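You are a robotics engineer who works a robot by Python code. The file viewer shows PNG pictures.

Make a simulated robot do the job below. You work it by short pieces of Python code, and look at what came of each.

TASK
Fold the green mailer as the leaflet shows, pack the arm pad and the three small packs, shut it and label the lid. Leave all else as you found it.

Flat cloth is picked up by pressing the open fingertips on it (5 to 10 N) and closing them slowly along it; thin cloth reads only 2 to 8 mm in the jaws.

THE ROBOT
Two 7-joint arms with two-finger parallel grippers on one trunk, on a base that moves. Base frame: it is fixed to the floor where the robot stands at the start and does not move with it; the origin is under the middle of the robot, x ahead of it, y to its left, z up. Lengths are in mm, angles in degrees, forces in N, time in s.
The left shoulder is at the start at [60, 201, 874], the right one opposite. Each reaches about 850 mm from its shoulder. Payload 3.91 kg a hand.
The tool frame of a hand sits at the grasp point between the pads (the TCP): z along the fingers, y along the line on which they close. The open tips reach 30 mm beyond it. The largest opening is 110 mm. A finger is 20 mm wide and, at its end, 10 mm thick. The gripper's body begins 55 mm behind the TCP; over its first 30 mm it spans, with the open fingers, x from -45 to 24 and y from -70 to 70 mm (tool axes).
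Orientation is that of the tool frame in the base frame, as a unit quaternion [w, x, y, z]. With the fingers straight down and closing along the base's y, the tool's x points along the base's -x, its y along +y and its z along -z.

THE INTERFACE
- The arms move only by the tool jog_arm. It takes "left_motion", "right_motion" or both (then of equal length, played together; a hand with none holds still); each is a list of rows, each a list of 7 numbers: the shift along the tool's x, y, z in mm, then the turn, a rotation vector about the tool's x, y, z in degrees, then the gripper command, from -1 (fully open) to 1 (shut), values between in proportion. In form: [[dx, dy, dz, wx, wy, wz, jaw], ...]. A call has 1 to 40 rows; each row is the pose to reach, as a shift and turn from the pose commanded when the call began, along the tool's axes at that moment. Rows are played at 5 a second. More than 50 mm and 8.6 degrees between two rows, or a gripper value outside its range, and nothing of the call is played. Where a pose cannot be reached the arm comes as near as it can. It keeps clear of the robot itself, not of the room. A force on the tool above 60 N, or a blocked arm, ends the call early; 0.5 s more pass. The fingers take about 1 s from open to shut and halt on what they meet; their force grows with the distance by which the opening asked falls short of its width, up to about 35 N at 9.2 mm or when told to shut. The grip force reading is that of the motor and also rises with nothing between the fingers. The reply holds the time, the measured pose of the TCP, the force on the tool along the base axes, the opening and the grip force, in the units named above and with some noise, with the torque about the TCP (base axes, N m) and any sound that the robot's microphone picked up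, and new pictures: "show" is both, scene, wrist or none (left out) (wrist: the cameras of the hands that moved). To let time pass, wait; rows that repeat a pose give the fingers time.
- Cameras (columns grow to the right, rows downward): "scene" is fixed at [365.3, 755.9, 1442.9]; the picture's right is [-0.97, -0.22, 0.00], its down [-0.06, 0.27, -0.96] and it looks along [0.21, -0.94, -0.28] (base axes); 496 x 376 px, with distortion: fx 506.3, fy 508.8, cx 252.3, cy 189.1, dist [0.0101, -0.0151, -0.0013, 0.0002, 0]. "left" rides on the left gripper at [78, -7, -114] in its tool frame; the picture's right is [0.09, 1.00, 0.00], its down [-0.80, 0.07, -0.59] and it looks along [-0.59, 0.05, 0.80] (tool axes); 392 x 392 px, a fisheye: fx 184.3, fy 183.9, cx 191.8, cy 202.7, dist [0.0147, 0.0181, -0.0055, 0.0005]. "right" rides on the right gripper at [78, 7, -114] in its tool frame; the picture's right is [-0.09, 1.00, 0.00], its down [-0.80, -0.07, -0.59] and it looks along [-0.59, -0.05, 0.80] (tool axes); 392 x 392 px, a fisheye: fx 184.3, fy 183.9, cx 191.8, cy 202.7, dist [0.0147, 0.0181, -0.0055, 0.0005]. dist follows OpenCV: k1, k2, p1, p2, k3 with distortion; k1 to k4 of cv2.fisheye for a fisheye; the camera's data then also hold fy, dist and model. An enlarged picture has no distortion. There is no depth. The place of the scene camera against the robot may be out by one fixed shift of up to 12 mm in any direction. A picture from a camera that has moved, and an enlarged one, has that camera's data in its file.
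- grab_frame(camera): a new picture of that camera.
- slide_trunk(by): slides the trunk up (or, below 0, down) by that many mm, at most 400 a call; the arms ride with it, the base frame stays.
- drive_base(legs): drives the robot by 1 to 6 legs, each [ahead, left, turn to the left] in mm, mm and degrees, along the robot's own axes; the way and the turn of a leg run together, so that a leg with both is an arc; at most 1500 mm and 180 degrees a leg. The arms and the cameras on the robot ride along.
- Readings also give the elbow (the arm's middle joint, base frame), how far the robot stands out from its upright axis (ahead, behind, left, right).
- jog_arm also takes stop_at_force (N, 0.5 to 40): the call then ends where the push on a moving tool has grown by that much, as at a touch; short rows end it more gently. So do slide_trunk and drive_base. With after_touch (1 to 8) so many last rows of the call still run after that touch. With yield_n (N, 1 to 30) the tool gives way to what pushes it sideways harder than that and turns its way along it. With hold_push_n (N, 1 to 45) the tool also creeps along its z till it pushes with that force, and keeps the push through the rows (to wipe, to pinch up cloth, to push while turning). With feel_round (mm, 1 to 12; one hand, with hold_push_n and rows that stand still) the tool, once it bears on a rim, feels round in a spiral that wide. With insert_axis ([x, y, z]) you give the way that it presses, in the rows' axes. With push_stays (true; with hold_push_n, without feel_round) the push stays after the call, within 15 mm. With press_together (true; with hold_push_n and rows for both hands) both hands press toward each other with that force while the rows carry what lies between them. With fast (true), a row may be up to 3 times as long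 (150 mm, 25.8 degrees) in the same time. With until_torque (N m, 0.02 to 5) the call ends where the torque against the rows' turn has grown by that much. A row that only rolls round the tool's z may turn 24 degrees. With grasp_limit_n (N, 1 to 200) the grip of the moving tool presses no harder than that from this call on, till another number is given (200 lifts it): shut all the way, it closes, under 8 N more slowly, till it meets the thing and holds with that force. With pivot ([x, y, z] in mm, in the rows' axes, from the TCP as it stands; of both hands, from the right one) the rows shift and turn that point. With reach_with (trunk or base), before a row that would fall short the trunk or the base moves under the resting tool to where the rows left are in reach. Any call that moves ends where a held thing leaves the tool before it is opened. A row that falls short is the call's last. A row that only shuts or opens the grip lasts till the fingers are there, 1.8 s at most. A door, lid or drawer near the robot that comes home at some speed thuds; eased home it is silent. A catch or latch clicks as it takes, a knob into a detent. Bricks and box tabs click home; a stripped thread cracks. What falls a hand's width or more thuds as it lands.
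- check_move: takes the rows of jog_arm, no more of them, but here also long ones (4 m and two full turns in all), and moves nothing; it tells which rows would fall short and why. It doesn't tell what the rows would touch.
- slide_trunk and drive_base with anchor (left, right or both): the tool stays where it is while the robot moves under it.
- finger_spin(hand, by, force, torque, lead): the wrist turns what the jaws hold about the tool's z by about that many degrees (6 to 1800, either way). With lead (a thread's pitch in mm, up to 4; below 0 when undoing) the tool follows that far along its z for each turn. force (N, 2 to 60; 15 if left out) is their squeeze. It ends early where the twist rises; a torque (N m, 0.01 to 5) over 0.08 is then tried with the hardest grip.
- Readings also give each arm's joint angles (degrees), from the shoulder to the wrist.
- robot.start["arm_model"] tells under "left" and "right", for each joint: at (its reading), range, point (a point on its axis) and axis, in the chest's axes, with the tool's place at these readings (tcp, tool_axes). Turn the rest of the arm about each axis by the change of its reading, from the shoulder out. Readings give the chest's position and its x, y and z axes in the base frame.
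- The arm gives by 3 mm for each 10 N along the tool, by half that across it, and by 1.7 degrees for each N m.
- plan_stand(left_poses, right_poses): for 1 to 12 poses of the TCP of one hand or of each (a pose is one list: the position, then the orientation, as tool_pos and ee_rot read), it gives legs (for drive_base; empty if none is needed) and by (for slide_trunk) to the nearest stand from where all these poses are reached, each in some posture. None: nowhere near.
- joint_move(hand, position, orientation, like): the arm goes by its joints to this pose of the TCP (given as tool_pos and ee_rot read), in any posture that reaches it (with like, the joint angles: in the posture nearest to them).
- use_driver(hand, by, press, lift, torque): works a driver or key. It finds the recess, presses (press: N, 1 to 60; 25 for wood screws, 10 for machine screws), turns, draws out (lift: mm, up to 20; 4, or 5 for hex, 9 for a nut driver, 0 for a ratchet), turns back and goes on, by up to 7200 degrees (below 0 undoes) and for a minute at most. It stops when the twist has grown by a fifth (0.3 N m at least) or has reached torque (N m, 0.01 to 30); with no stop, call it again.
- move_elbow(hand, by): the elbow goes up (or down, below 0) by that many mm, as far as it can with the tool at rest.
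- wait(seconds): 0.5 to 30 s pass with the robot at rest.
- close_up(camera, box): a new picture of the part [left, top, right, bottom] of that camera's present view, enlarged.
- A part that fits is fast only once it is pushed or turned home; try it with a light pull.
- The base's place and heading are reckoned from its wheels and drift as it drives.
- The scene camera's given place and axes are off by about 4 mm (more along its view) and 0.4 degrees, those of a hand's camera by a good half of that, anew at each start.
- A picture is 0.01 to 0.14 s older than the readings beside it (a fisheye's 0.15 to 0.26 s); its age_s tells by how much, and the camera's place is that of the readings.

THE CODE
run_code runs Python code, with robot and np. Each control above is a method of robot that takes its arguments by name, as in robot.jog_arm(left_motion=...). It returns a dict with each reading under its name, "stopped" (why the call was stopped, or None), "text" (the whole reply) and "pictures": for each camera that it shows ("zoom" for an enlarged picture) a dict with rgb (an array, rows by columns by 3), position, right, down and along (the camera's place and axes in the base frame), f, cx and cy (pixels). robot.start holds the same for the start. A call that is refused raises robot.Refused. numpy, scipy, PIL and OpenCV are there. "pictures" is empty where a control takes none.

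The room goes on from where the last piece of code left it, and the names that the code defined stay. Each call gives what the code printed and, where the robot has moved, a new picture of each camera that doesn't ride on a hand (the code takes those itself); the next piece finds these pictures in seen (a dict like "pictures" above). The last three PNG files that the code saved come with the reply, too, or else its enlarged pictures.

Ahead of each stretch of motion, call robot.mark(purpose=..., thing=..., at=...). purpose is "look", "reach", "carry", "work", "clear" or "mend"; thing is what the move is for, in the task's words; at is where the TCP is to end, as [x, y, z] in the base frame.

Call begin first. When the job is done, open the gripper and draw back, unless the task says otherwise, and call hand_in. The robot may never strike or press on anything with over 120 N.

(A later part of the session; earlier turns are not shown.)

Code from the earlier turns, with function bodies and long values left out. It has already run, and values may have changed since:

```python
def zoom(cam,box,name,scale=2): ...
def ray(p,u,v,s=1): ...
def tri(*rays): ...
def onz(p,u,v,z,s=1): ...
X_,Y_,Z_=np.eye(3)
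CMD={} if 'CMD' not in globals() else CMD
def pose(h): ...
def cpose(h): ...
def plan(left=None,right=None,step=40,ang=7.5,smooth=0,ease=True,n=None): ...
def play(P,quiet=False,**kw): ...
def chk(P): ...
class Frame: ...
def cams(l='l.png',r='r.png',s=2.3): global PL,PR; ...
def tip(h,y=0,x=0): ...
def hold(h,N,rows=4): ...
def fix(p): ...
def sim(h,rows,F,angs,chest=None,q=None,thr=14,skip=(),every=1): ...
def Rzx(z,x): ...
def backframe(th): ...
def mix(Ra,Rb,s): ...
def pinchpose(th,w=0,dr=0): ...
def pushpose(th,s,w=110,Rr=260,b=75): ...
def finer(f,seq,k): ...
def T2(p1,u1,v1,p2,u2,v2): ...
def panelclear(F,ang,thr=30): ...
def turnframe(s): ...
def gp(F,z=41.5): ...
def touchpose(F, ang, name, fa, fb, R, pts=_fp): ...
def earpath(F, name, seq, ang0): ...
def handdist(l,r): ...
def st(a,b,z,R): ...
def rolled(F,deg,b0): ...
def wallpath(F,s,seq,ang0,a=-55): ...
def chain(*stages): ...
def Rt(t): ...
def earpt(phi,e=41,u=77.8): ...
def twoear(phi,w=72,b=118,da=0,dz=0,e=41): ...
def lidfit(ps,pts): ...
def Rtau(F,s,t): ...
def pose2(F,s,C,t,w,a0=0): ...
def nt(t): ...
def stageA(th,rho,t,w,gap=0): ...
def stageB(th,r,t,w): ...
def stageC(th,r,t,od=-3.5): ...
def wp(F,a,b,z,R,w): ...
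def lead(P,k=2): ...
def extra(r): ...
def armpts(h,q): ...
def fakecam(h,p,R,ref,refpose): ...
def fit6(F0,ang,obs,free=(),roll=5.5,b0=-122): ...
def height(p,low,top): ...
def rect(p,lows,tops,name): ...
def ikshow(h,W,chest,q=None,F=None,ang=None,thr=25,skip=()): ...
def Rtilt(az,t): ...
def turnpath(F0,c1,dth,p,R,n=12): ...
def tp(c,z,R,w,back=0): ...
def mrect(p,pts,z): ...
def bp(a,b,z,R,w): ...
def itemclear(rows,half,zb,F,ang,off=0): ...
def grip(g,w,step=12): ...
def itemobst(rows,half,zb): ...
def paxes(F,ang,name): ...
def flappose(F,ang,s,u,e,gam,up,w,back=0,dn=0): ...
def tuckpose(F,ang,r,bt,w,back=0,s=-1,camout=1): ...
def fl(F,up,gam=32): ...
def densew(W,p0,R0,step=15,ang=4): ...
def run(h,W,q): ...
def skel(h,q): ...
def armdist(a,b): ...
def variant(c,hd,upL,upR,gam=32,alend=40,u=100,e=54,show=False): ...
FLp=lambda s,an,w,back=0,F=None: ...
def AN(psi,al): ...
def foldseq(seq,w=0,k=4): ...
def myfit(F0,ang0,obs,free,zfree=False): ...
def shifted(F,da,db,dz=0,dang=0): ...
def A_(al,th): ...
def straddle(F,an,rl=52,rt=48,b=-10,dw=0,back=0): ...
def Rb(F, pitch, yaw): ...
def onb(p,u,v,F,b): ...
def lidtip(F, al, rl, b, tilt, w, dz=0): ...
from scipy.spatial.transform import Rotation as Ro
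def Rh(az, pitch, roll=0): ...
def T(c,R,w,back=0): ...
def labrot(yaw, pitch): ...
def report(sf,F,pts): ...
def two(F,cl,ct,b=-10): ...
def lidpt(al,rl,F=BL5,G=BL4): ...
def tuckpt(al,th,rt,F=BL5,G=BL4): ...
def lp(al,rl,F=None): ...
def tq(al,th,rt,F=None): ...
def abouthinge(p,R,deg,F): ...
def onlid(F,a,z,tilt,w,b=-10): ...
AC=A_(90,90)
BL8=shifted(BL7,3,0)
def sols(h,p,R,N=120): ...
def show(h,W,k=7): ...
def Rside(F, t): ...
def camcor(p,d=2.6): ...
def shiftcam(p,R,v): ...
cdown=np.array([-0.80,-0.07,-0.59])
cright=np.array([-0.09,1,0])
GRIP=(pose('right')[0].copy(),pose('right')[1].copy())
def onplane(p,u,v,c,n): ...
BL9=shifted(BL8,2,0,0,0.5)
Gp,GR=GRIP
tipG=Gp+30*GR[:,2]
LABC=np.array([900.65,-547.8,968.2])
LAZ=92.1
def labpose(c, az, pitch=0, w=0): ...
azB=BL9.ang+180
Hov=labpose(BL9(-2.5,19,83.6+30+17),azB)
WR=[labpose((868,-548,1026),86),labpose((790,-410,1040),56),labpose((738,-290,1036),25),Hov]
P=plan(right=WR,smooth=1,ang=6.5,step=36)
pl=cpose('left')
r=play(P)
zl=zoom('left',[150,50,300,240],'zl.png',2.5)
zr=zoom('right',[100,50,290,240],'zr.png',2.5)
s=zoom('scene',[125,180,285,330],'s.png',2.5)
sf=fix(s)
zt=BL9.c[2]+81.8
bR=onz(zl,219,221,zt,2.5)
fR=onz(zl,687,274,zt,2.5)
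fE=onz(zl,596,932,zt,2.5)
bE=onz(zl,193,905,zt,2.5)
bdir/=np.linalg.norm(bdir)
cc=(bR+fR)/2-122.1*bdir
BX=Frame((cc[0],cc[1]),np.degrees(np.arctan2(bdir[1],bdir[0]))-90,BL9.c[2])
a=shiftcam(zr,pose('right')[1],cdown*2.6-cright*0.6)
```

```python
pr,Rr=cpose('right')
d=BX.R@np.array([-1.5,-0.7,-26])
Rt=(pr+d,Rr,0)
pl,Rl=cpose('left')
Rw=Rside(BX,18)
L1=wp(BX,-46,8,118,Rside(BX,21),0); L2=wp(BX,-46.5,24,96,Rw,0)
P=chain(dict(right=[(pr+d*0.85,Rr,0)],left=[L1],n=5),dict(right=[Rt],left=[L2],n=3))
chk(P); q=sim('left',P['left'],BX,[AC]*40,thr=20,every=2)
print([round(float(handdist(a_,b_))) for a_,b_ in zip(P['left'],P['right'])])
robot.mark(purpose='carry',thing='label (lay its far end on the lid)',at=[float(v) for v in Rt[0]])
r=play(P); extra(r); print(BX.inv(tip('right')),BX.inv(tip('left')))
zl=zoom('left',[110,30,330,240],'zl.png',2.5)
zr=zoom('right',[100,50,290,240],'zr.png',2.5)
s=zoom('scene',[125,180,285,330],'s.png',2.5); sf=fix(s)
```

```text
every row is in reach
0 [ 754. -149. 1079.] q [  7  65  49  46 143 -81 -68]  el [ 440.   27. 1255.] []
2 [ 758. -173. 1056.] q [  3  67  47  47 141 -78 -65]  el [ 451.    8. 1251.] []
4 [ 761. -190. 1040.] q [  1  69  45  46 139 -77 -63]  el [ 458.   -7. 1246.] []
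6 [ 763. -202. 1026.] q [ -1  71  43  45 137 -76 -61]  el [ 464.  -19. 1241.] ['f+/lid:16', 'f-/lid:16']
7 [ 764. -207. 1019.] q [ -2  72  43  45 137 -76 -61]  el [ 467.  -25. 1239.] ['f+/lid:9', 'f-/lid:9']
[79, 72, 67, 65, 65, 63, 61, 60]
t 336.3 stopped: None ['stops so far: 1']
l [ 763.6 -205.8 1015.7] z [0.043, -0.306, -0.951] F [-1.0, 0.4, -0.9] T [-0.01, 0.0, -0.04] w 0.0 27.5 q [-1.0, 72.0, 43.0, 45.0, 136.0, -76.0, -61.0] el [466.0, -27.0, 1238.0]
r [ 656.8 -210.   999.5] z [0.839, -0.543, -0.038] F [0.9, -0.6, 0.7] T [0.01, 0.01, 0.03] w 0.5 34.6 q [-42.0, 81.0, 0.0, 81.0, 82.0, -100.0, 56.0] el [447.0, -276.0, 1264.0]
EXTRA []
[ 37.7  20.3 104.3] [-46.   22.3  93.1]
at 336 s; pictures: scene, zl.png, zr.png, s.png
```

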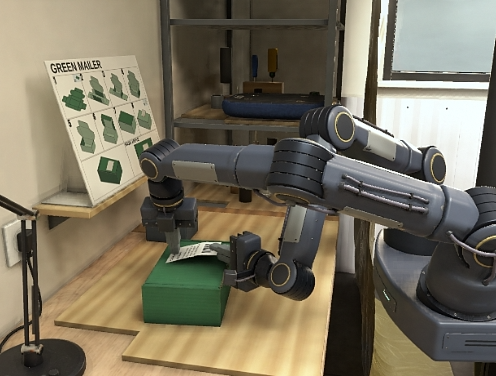

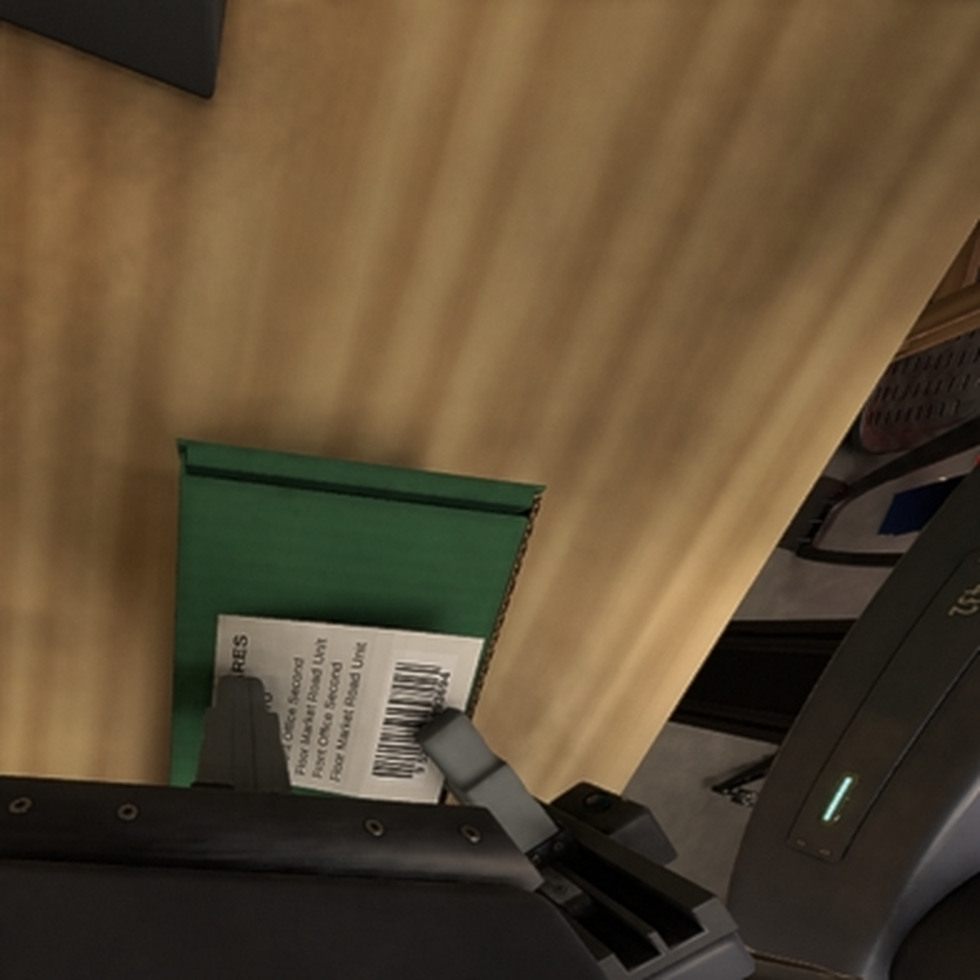

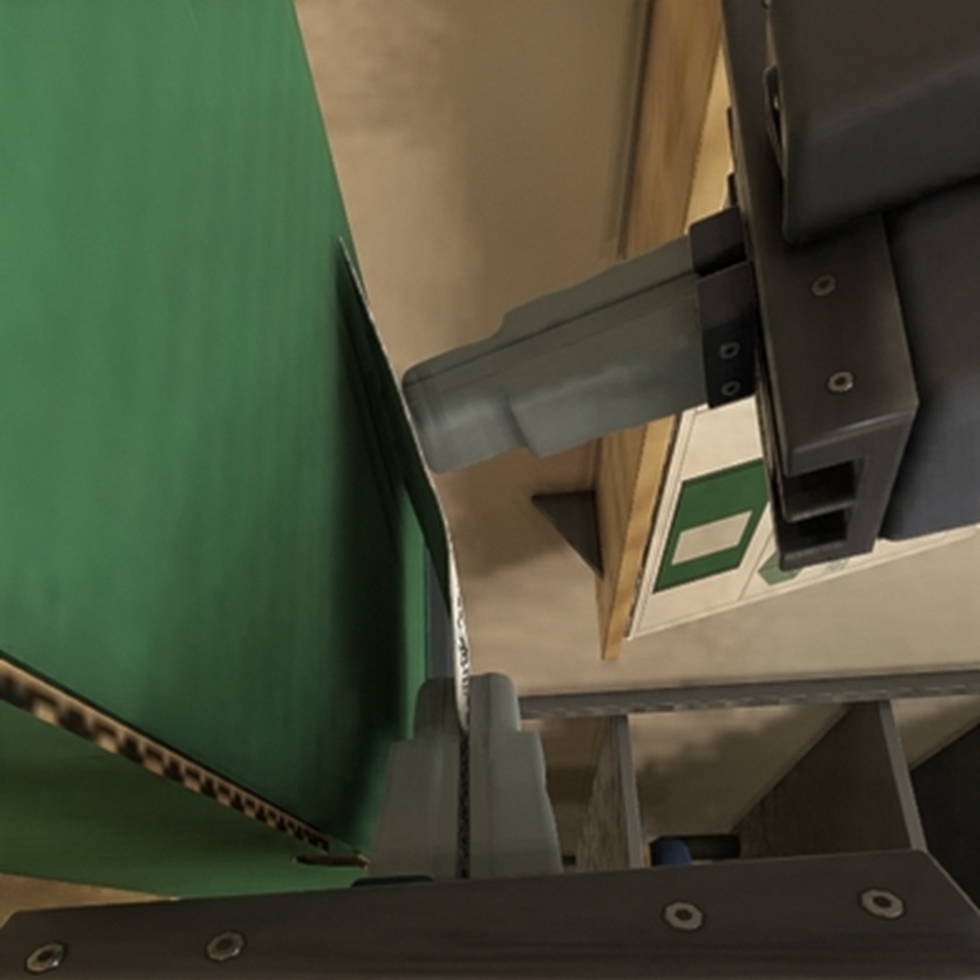

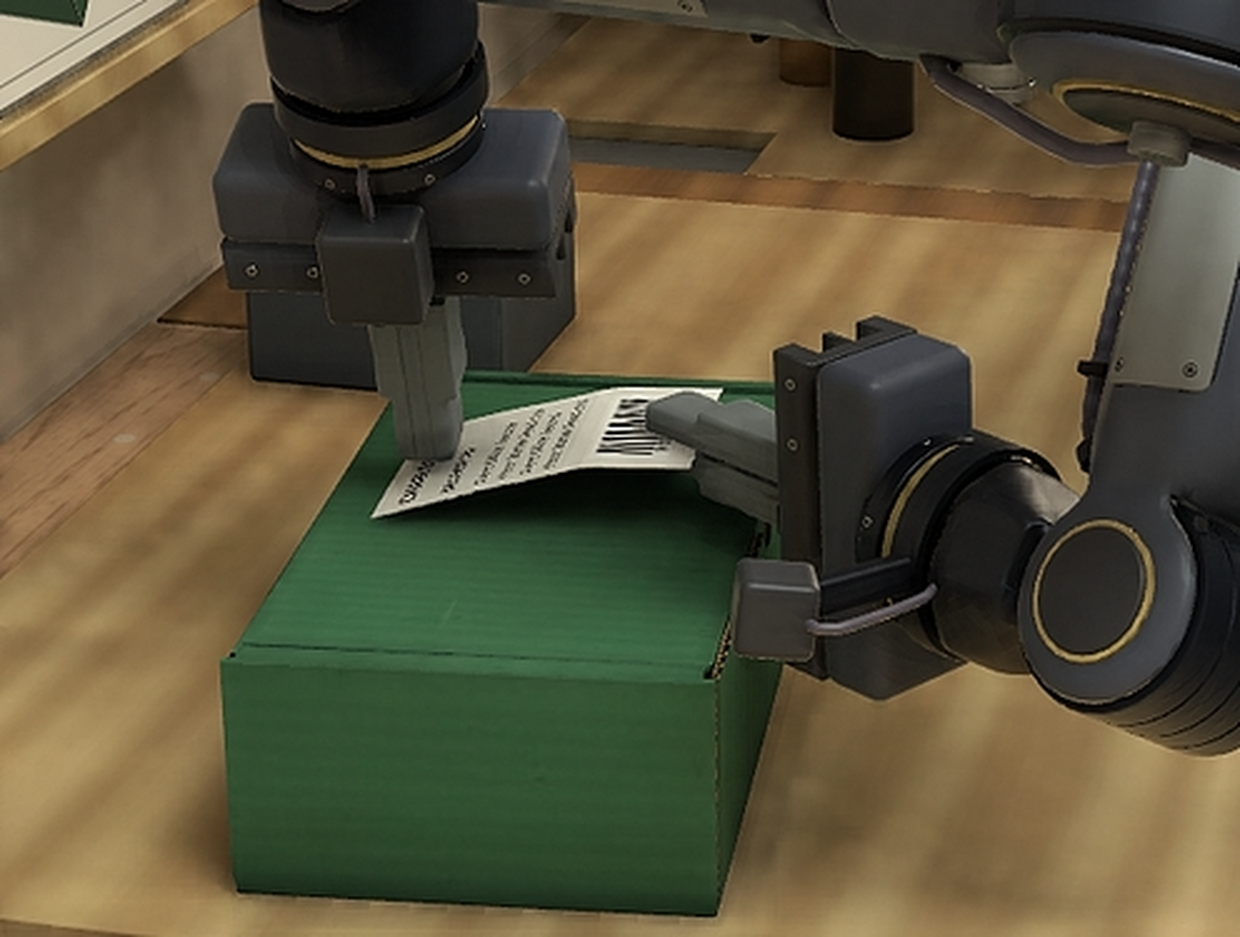

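```python
for nm,uv,z in [('backR',(177,439),81.8),('frontR',(545,487),81.8),('backE',(170,785),81.8),('lab far R',(218,615),83.8),('lab near R',(483,638),105),('lab near L',(436,803),105)]:
    print(nm,BX.inv(onz(zl,*uv,BX.c[2]+z,2.5)))
report(sf,BX,[('far L',(370,518),-19),('near L',(689,469),-19),('near R',(722,389),57),('top back L',(220,659),-122),('top front L',(718,682),-122)])
```

```text
backR [-77.6 121.8  81.8]
frontR [ 80.2 120.3  81.8]
backE [-76.9 -32.1  81.8]
lab far R [-56.7  56.7  83.8]
lab near R [ 55.7  56.5 105. ]
lab near L [ 56.7 -21.7 105. ]
far L [-60.8 -19.   85. ]
near L [ 49.3 -19.  106.4]
near R [ 50.9  57.  104.3]
top back L [ -84.  -122.    83.6]
top front L [  71.9 -122.    81.1]
at 336 s; pictures: none, as the robot has not moved
```

```python
robot.mark(purpose='work',thing='label (press its far end on)',at=[float(v) for v in wp(BX,-46,24,86,Rw,0)[0]])
r=hold('left',6,rows=3); extra(r); print(BX.inv(tip('right')),BX.inv(tip('left')))
zr=zoom('right',[130,80,260,220],'zr.png',2.5)
s=zoom('scene',[155,225,255,300],'s.png',2.5); sf=fix(s)
```

```text
t 337.2 stopped: None ['left_mean force: [-0.15, 0.07, 0.24]', 'right_mean force: [0.22, 0.04, -0.12]', 'stops so far: 1']
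l [ 764.7 -207.1 1009.7] z [0.041, -0.305, -0.951] F [-0.8, 1.6, 2.0] T [0.0, 0.06, -0.02] w 0.0 27.4 q [-1.0, 72.0, 43.0, 45.0, 136.0, -76.0, -61.0] el [464.0, -27.0, 1234.0]
r [ 657.3 -210.3  999.6] z [0.839, -0.543, -0.038] F [2.3, -0.2, -0.5] T [-0.01, 0.06, 0.03] w 0.5 35.1 q [-42.0, 80.0, 0.0, 81.0, 82.0, -100.0, 56.0] el [445.0, -278.0, 1266.0]
EXTRA []
[ 37.3  20.7 104.4] [-46.8  23.7  87.1]
at 337 s; pictures: scene, zr.png, s.png
```

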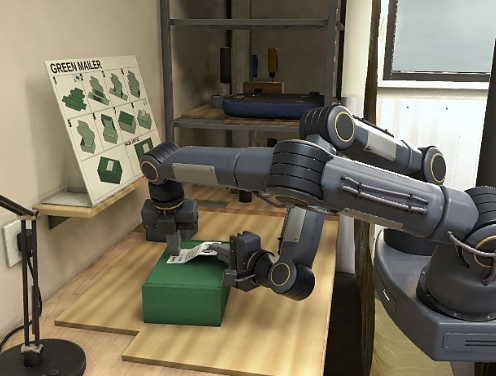

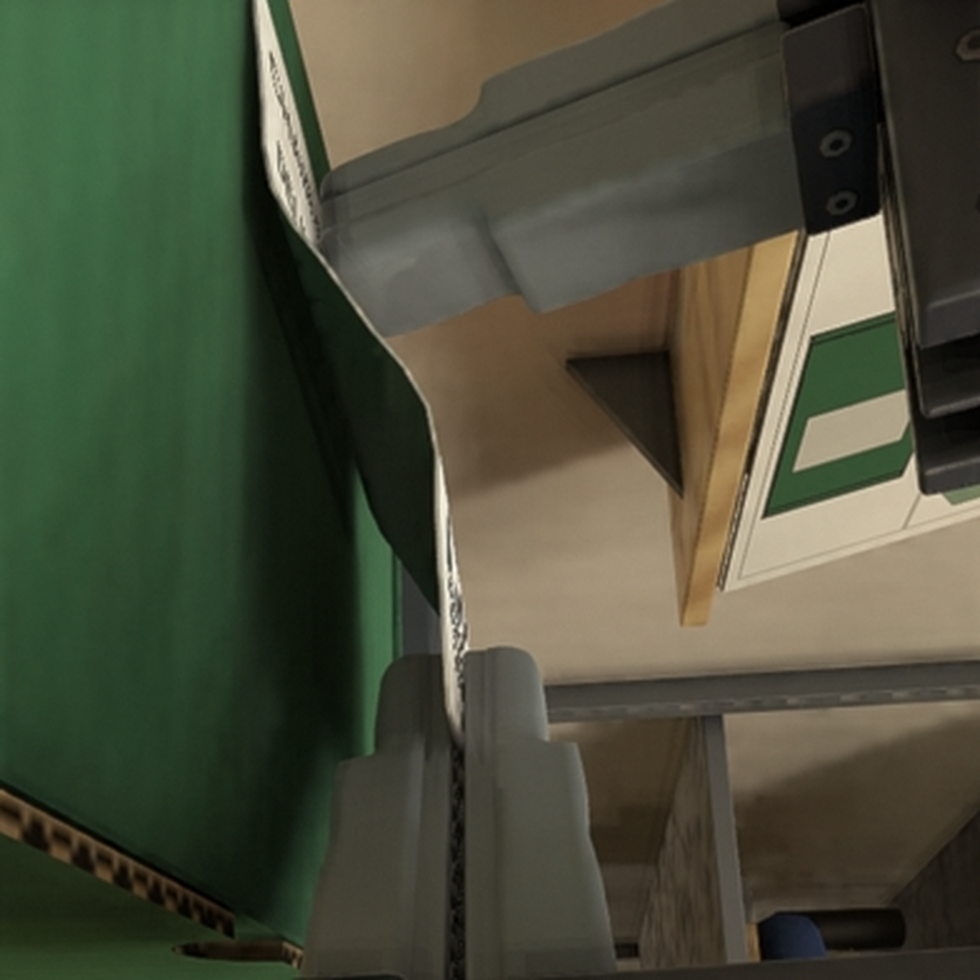

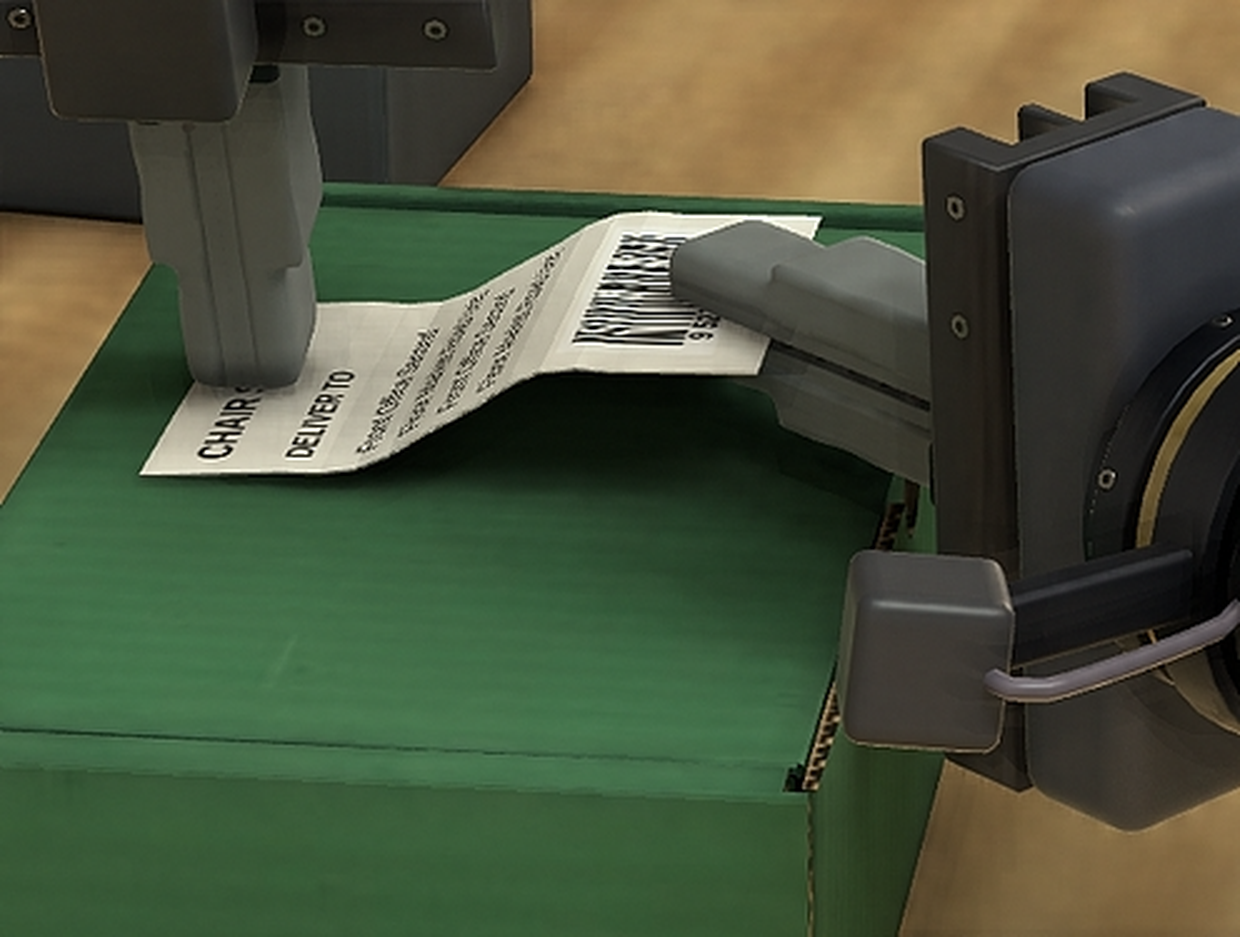

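```python
pr,Rr=cpose('right'); z=Rr[:,2]
rows=[(pr,Rr,9),(pr,Rr,9),(pr+1.0*Z_,Rr,9),(pr-8*z+1.5*Z_,Rr,9),(pr-22*z+2*Z_,Rr,9),(pr-40*z+5*Z_,Rr,14),(pr-52*z+14*Z_,Rr,22)]
P={'right':rows}; chk(P)
robot.mark(purpose='clear',thing='label (let go of its near end)',at=[float(v) for v in rows[-1][0]])
r=play(P); extra(r); print(BX.inv(tip('right')),BX.inv(tip('left')))
zr=zoom('right',[110,80,250,220],'zr.png',2.5)
s=zoom('scene',[155,225,255,300],'s.png',2.5); sf=fix(s)
zl=zoom('left',[140,70,310,240],'zl.png',2.5)
```

```text
every row is in reach
t 339.9 stopped: None ['stops so far: 1']
l [ 765.2 -208.5 1007.6] z [0.041, -0.305, -0.951] F [-1.3, 0.1, 6.3] T [0.01, 0.05, -0.01] w 0.0 26.9 q [-1.0, 72.0, 43.0, 45.0, 136.0, -76.0, -61.0] el [466.0, -26.0, 1232.0]
r [ 611.  -181.1 1015.9] z [0.841, -0.54, -0.046] F [0.3, -0.2, -0.8] T [0.0, 0.03, 0.01] w 21.4 0.1 q [-50.0, 80.0, -1.0, 80.0, 90.0, -101.0, 56.0] el [405.0, -256.0, 1273.0]
EXTRA []
[ 78.3 -15.5 120.4] [-47.1  25.2  85. ]
at 340 s; pictures: scene, zr.png, s.png, zl.png
```

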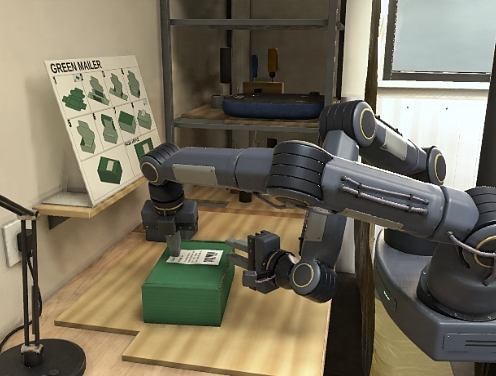

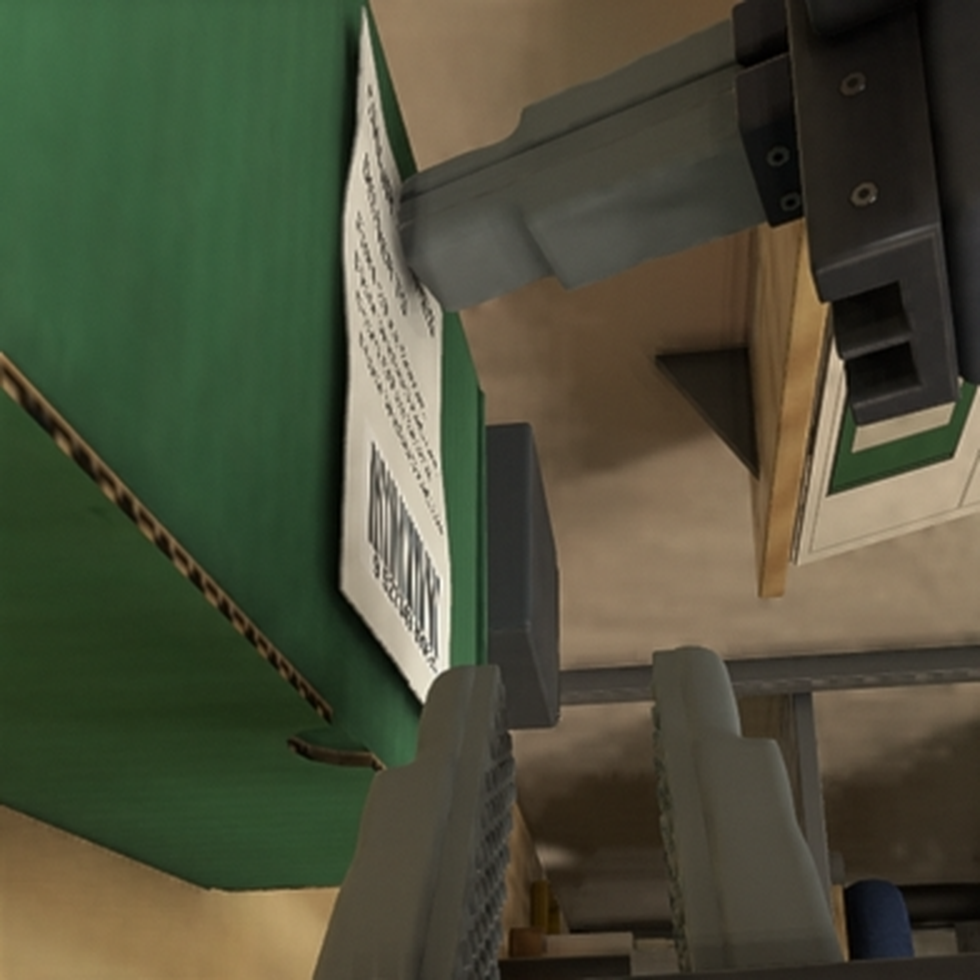

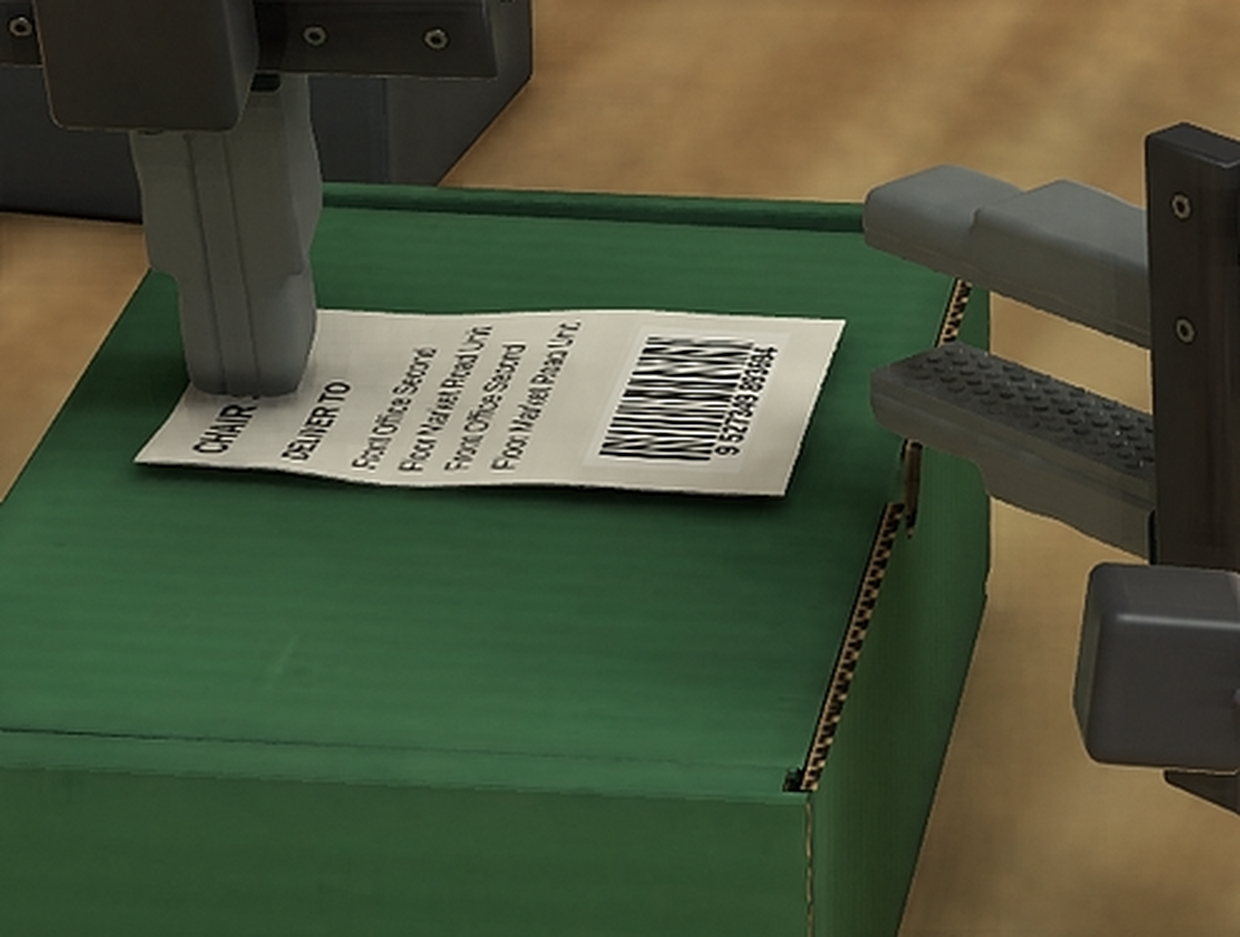

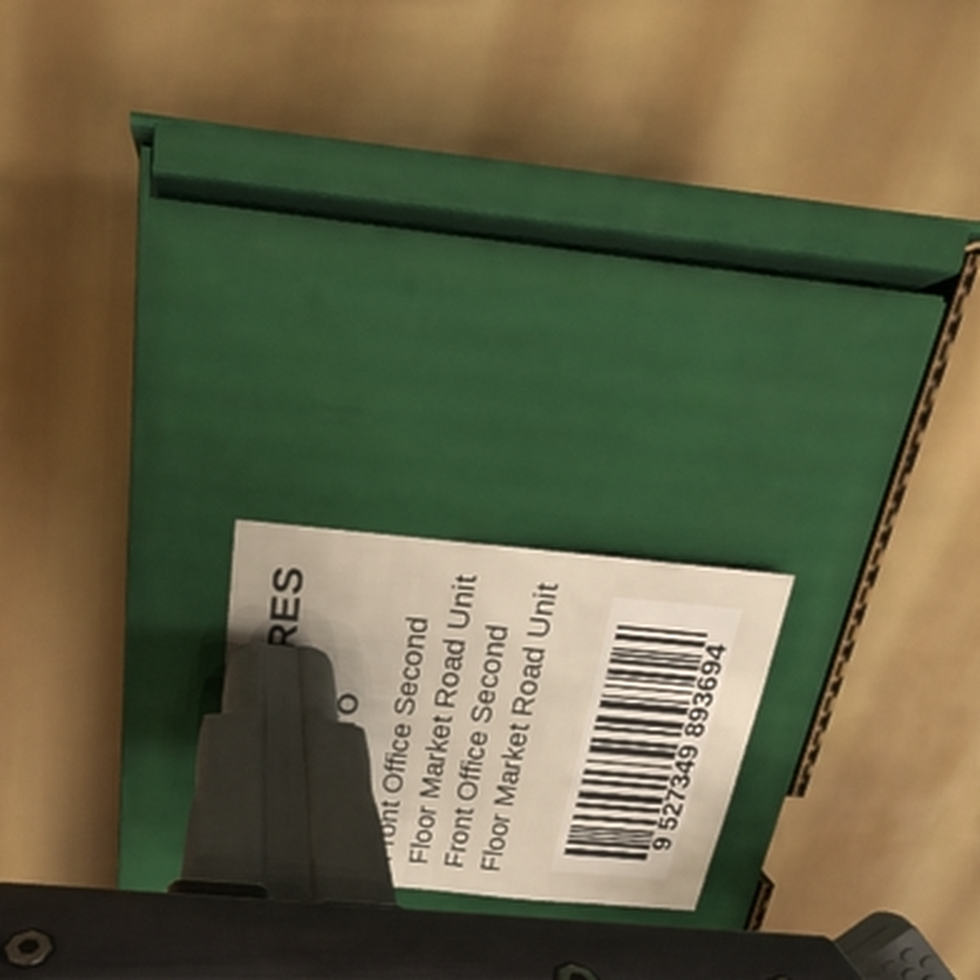

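```python
WR=[T(BX(108,45,146),Rh(-19,10,-90),40),T(BX(98,175,160),Rh(8,20,-90),70)]
P=plan(right=WR,smooth=1,ang=7.5); print(len(P['right'])); chk(P)
q=sim('right',P['right'],BX,[AC]*40,thr=35,every=1)
robot.mark(purpose='clear',thing='label and mailer (right hand draws back)',at=[float(v) for v in WR[-1][0]])
r=play(P); extra(r); print(BX.inv(tip('right')),BX.inv(tip('left')))
cams(None,'r.png',2.5)
s=zoom('scene',[160,240,230,292],'s.png',2.5); sf=fix(s)
```

```text
8
every row is in reach
0 [ 609. -196. 1023.] q [-49  76  -1  88  88 -98  58]  el [ 409. -266. 1298.] ['f-/front:21', 'f-/lid:20', 'f-/tuck:21']
1 [ 598. -227. 1035.] q [-49  68   0 101  85 -94  63]  el [ 408. -294. 1335.] ['f-/front:32', 'f-/lid:34', 'f-/tuck:34', 'body/robot:31']
2 [ 590. -257. 1046.] q [-48  61   0 114  80 -89  67]  el [ 406. -326. 1366.] []
3 [ 597. -290. 1050.] q [-45  54  -2 123  71 -84  69]  el [ 410. -360. 1387.] []
4 [ 604. -322. 1055.] q [-40  48  -4 132  59 -79  71]  el [ 413. -399. 1405.] []
5 [ 611. -355. 1059.] q [-35  40  -8 138  45 -73  72]  el [ 413. -445. 1420.] []
6 [ 616. -379. 1063.] q [-29  34 -12 142  32 -67  73]  el [ 408. -484. 1429.] []
7 [ 619. -392. 1064.] q [-26  31 -13 143  24 -64  73]  el [ 403. -506. 1433.] []
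t 342.6 stopped: None ['stops so far: 1']
l [ 765.4 -208.9 1007.6] z [0.041, -0.3, -0.953] F [-2.1, 2.0, 6.4] T [0.08, 0.1, -0.02] w 0.0 27.0 q [-2.0, 73.0, 43.0, 45.0, 136.0, -76.0, -61.0] el [466.0, -27.0, 1231.0]
r [ 619.4 -390.6 1065.1] z [0.931, 0.134, -0.338] F [0.6, -0.2, 0.7] T [-0.03, 0.02, 0.0] w 69.8 0.1 q [-27.0, 31.0, -14.0, 143.0, 25.0, -64.0, 73.0] el [400.0, -506.0, 1432.0]
EXTRA []
[ 97.3 173.1 160.9] [-47.2  25.5  84.9]
at 343 s; pictures: scene, r.png, s.png
```

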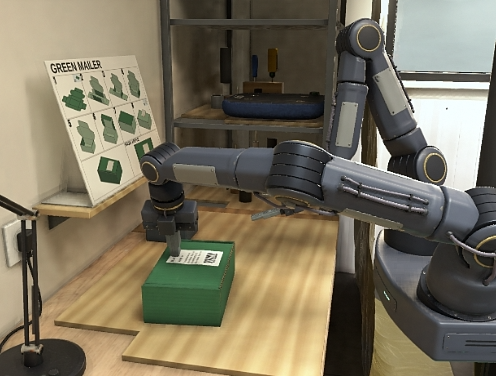

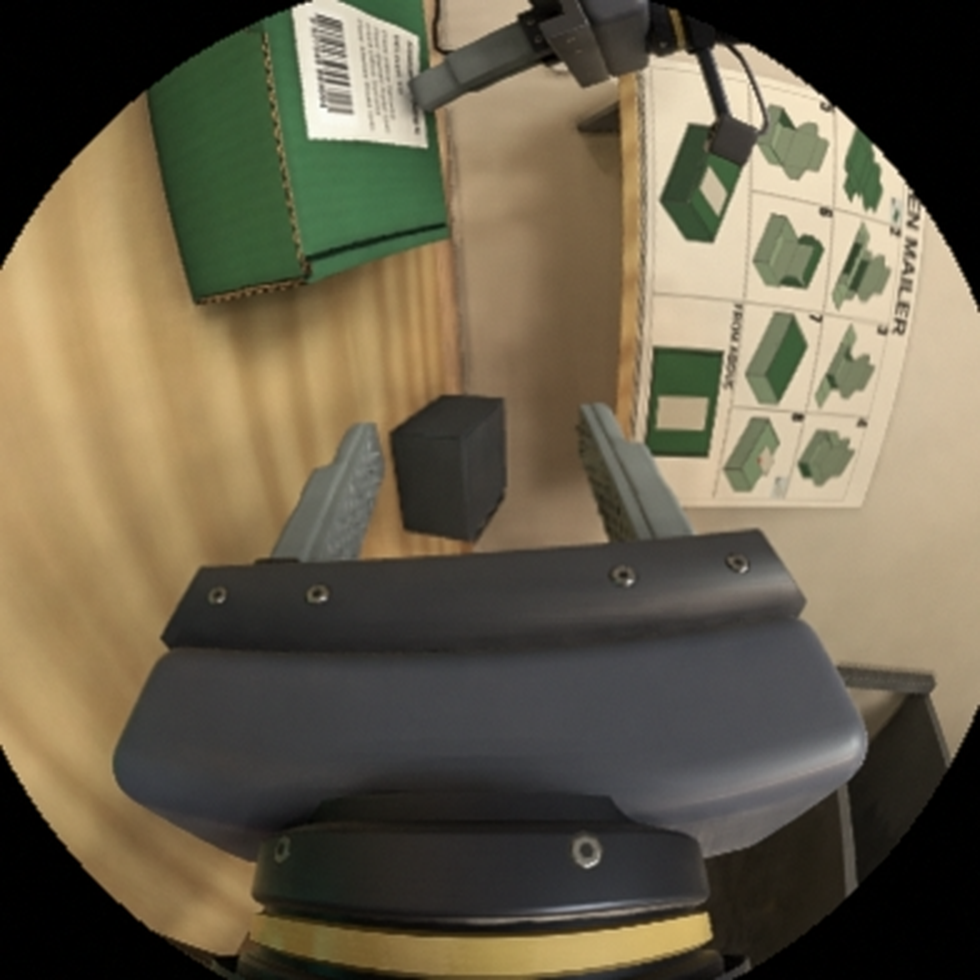

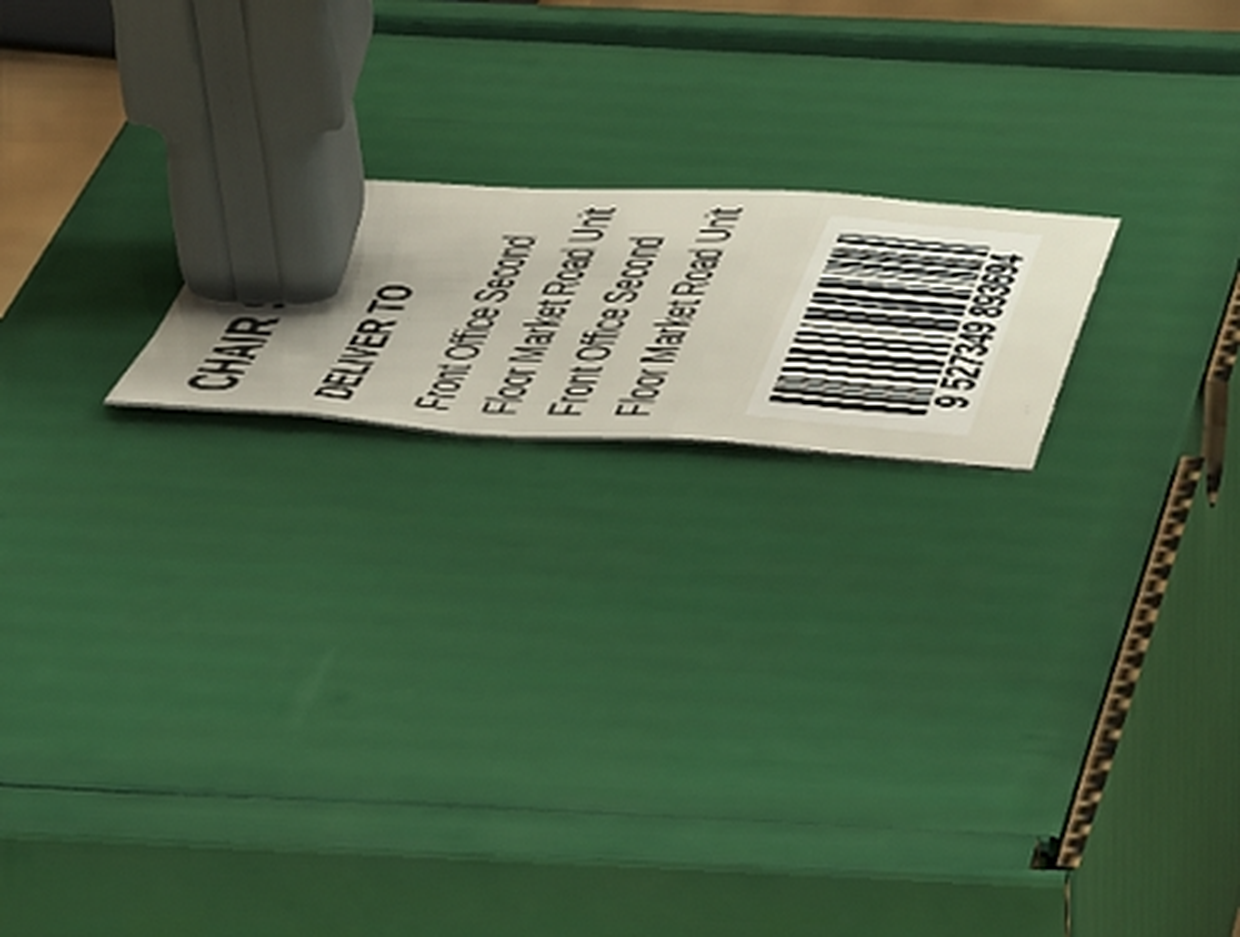

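```python
CMD.pop('left',None)
t0=BX.inv(tip('left')); print(t0)
rows=[]
for f in (0.25,0.5,0.75,1.0):
    tl=17.5*(1-f); rows.append(wp(BX,t0[0]+18*f**1.5,t0[1]+(20-t0[1])*f,t0[2]-2.2*f,Rside(BX,tl),0))
P={'left':rows}; chk(P)
robot.mark(purpose='work',thing='label (wipe it down)',at=[float(v) for v in rows[-1][0]])
r=play(P,hold_push_n=4.5); extra(r); CMD.pop('left',None); print(BX.inv(tip('left')))
s=zoom('scene',[160,240,230,292],'s.png',2.5); sf=fix(s)
zr=zoom('right',[95,0,195,125],'zr.png',2.5)
```

```text
[-47.2  25.5  84.9]
every row is in reach
t 343.8 stopped: None ['stops so far: 1']
l [ 748.  -216.  1005.9] z [0.004, -0.001, -1.0] F [2.2, -0.3, 2.9] T [0.0, -0.08, -0.01] w 0.0 27.2 q [-10.0, 72.0, 35.0, 46.0, 128.0, -82.0, -53.0] el [470.0, -69.0, 1253.0]
r [ 618.5 -391.8 1065.2] z [0.932, 0.134, -0.337] F [-0.2, -0.3, 0.2] T [0.03, 0.0, 0.01] w 69.8 0.0 q [-27.0, 31.0, -14.0, 143.0, 25.0, -64.0, 73.0] el [400.0, -505.0, 1436.0]
EXTRA []
[-29.2  20.7  81.8]
at 344 s; pictures: scene, s.png, zr.png
```

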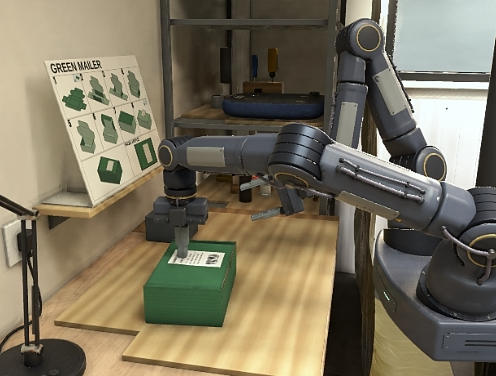

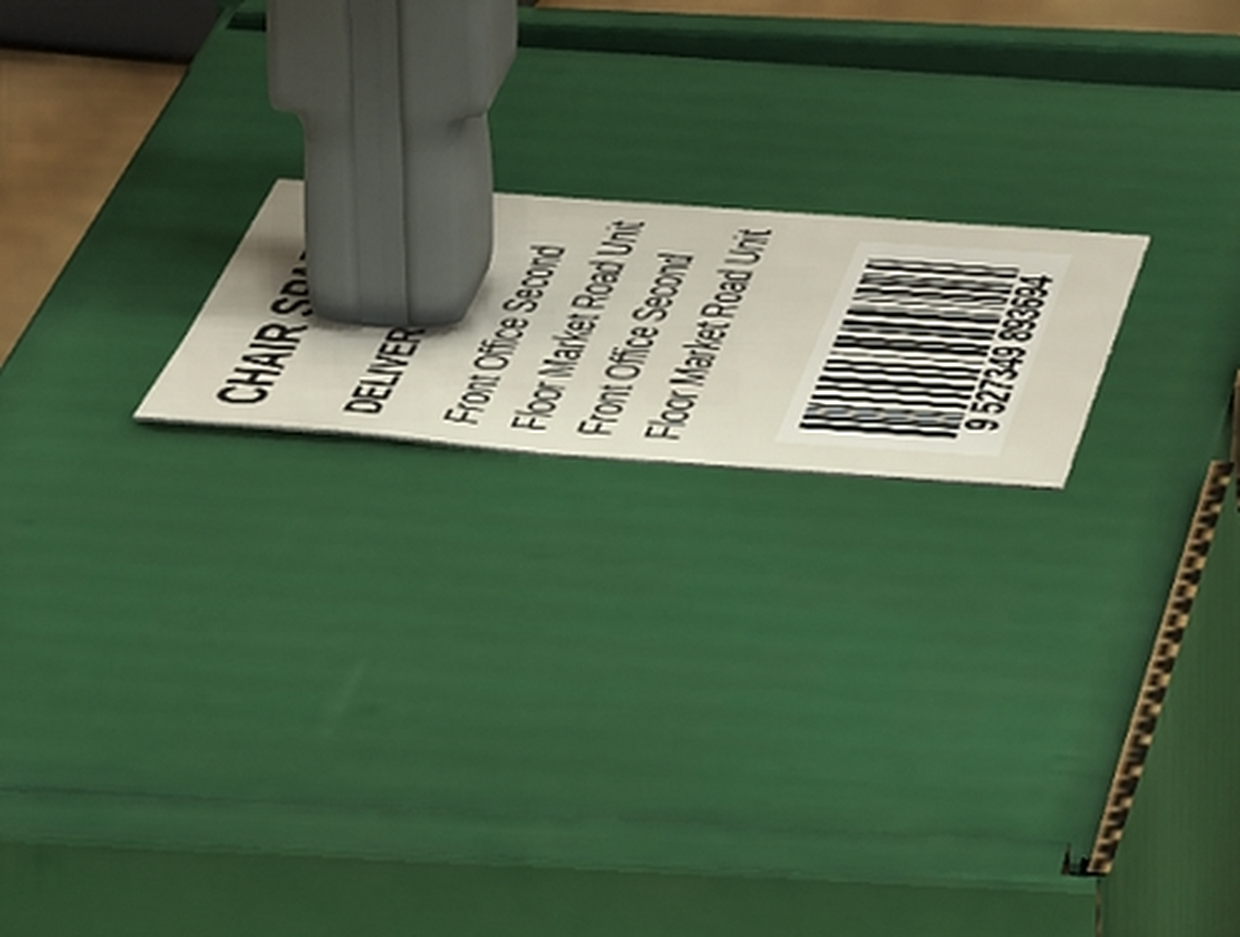

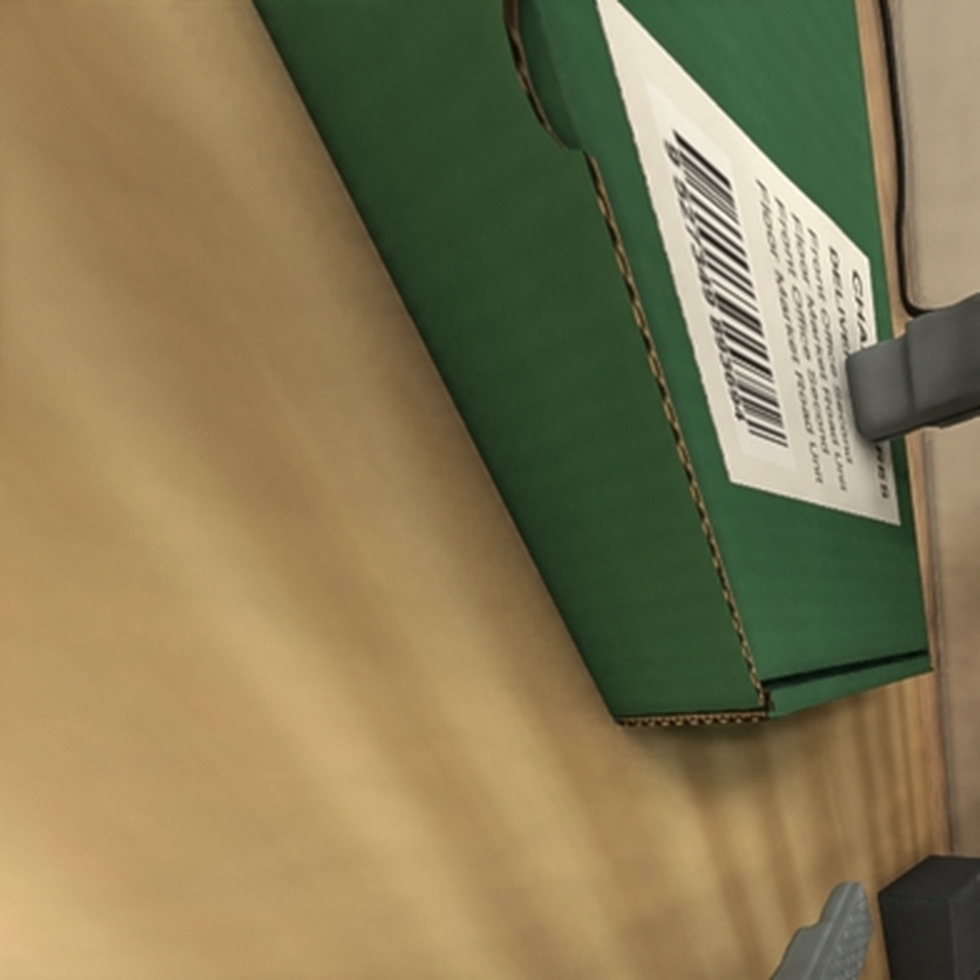

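```python
Rv=Rside(BX,0)
t0=BX.inv(tip('left'))
def stroke(pts,step=11):
    out=[]; cur=np.array(pts[0],float)
    for q in pts[1:]:
        q=np.array(q,float); n=max(1,int(np.ceil(np.linalg.norm(q-cur)/step)))
        out+=[cur+(q-cur)*i/n for i in range(1,n+1)]; cur=q
    return out
Rl=cpose('left')[1]
rows=[wp(BX,a_,b_,t0[2]-0.017*(a_-t0[0]),Rl,0) for a_,b_ in stroke([t0[:2],(54,20)])]
P={'left':rows}; chk(P)
robot.mark(purpose='work',thing='label (wipe it down)',at=[float(v) for v in rows[-1][0]])
r=play(P,hold_push_n=5); extra(r); CMD.pop('left',None); print(BX.inv(tip('left')))
s=zoom('scene',[130,215,270,320],'s.png',2.5); sf=fix(s)
zl=zoom('left',[60,40,300,240],'zl.png',2.5)
```

```text
every row is in reach
t 345.8 stopped: None ['stops so far: 1']
l [ 665.4 -227.2 1004.3] z [0.008, 0.001, -1.0] F [1.7, 1.5, 6.7] T [-0.01, 0.07, 0.03] w 0.0 27.6 q [-5.0, 60.0, 37.0, 74.0, 128.0, -73.0, -39.0] el [437.0, -28.0, 1302.0]
r [ 618.3 -391.3 1065.2] z [0.932, 0.134, -0.337] F [0.0, 0.2, -0.2] T [-0.01, -0.01, 0.01] w 69.8 0.0 q [-27.0, 31.0, -14.0, 143.0, 25.0, -64.0, 73.0] el [402.0, -505.0, 1434.0]
EXTRA []
[54.  18.6 80.2]
at 346 s; pictures: scene, s.png, zl.png
```

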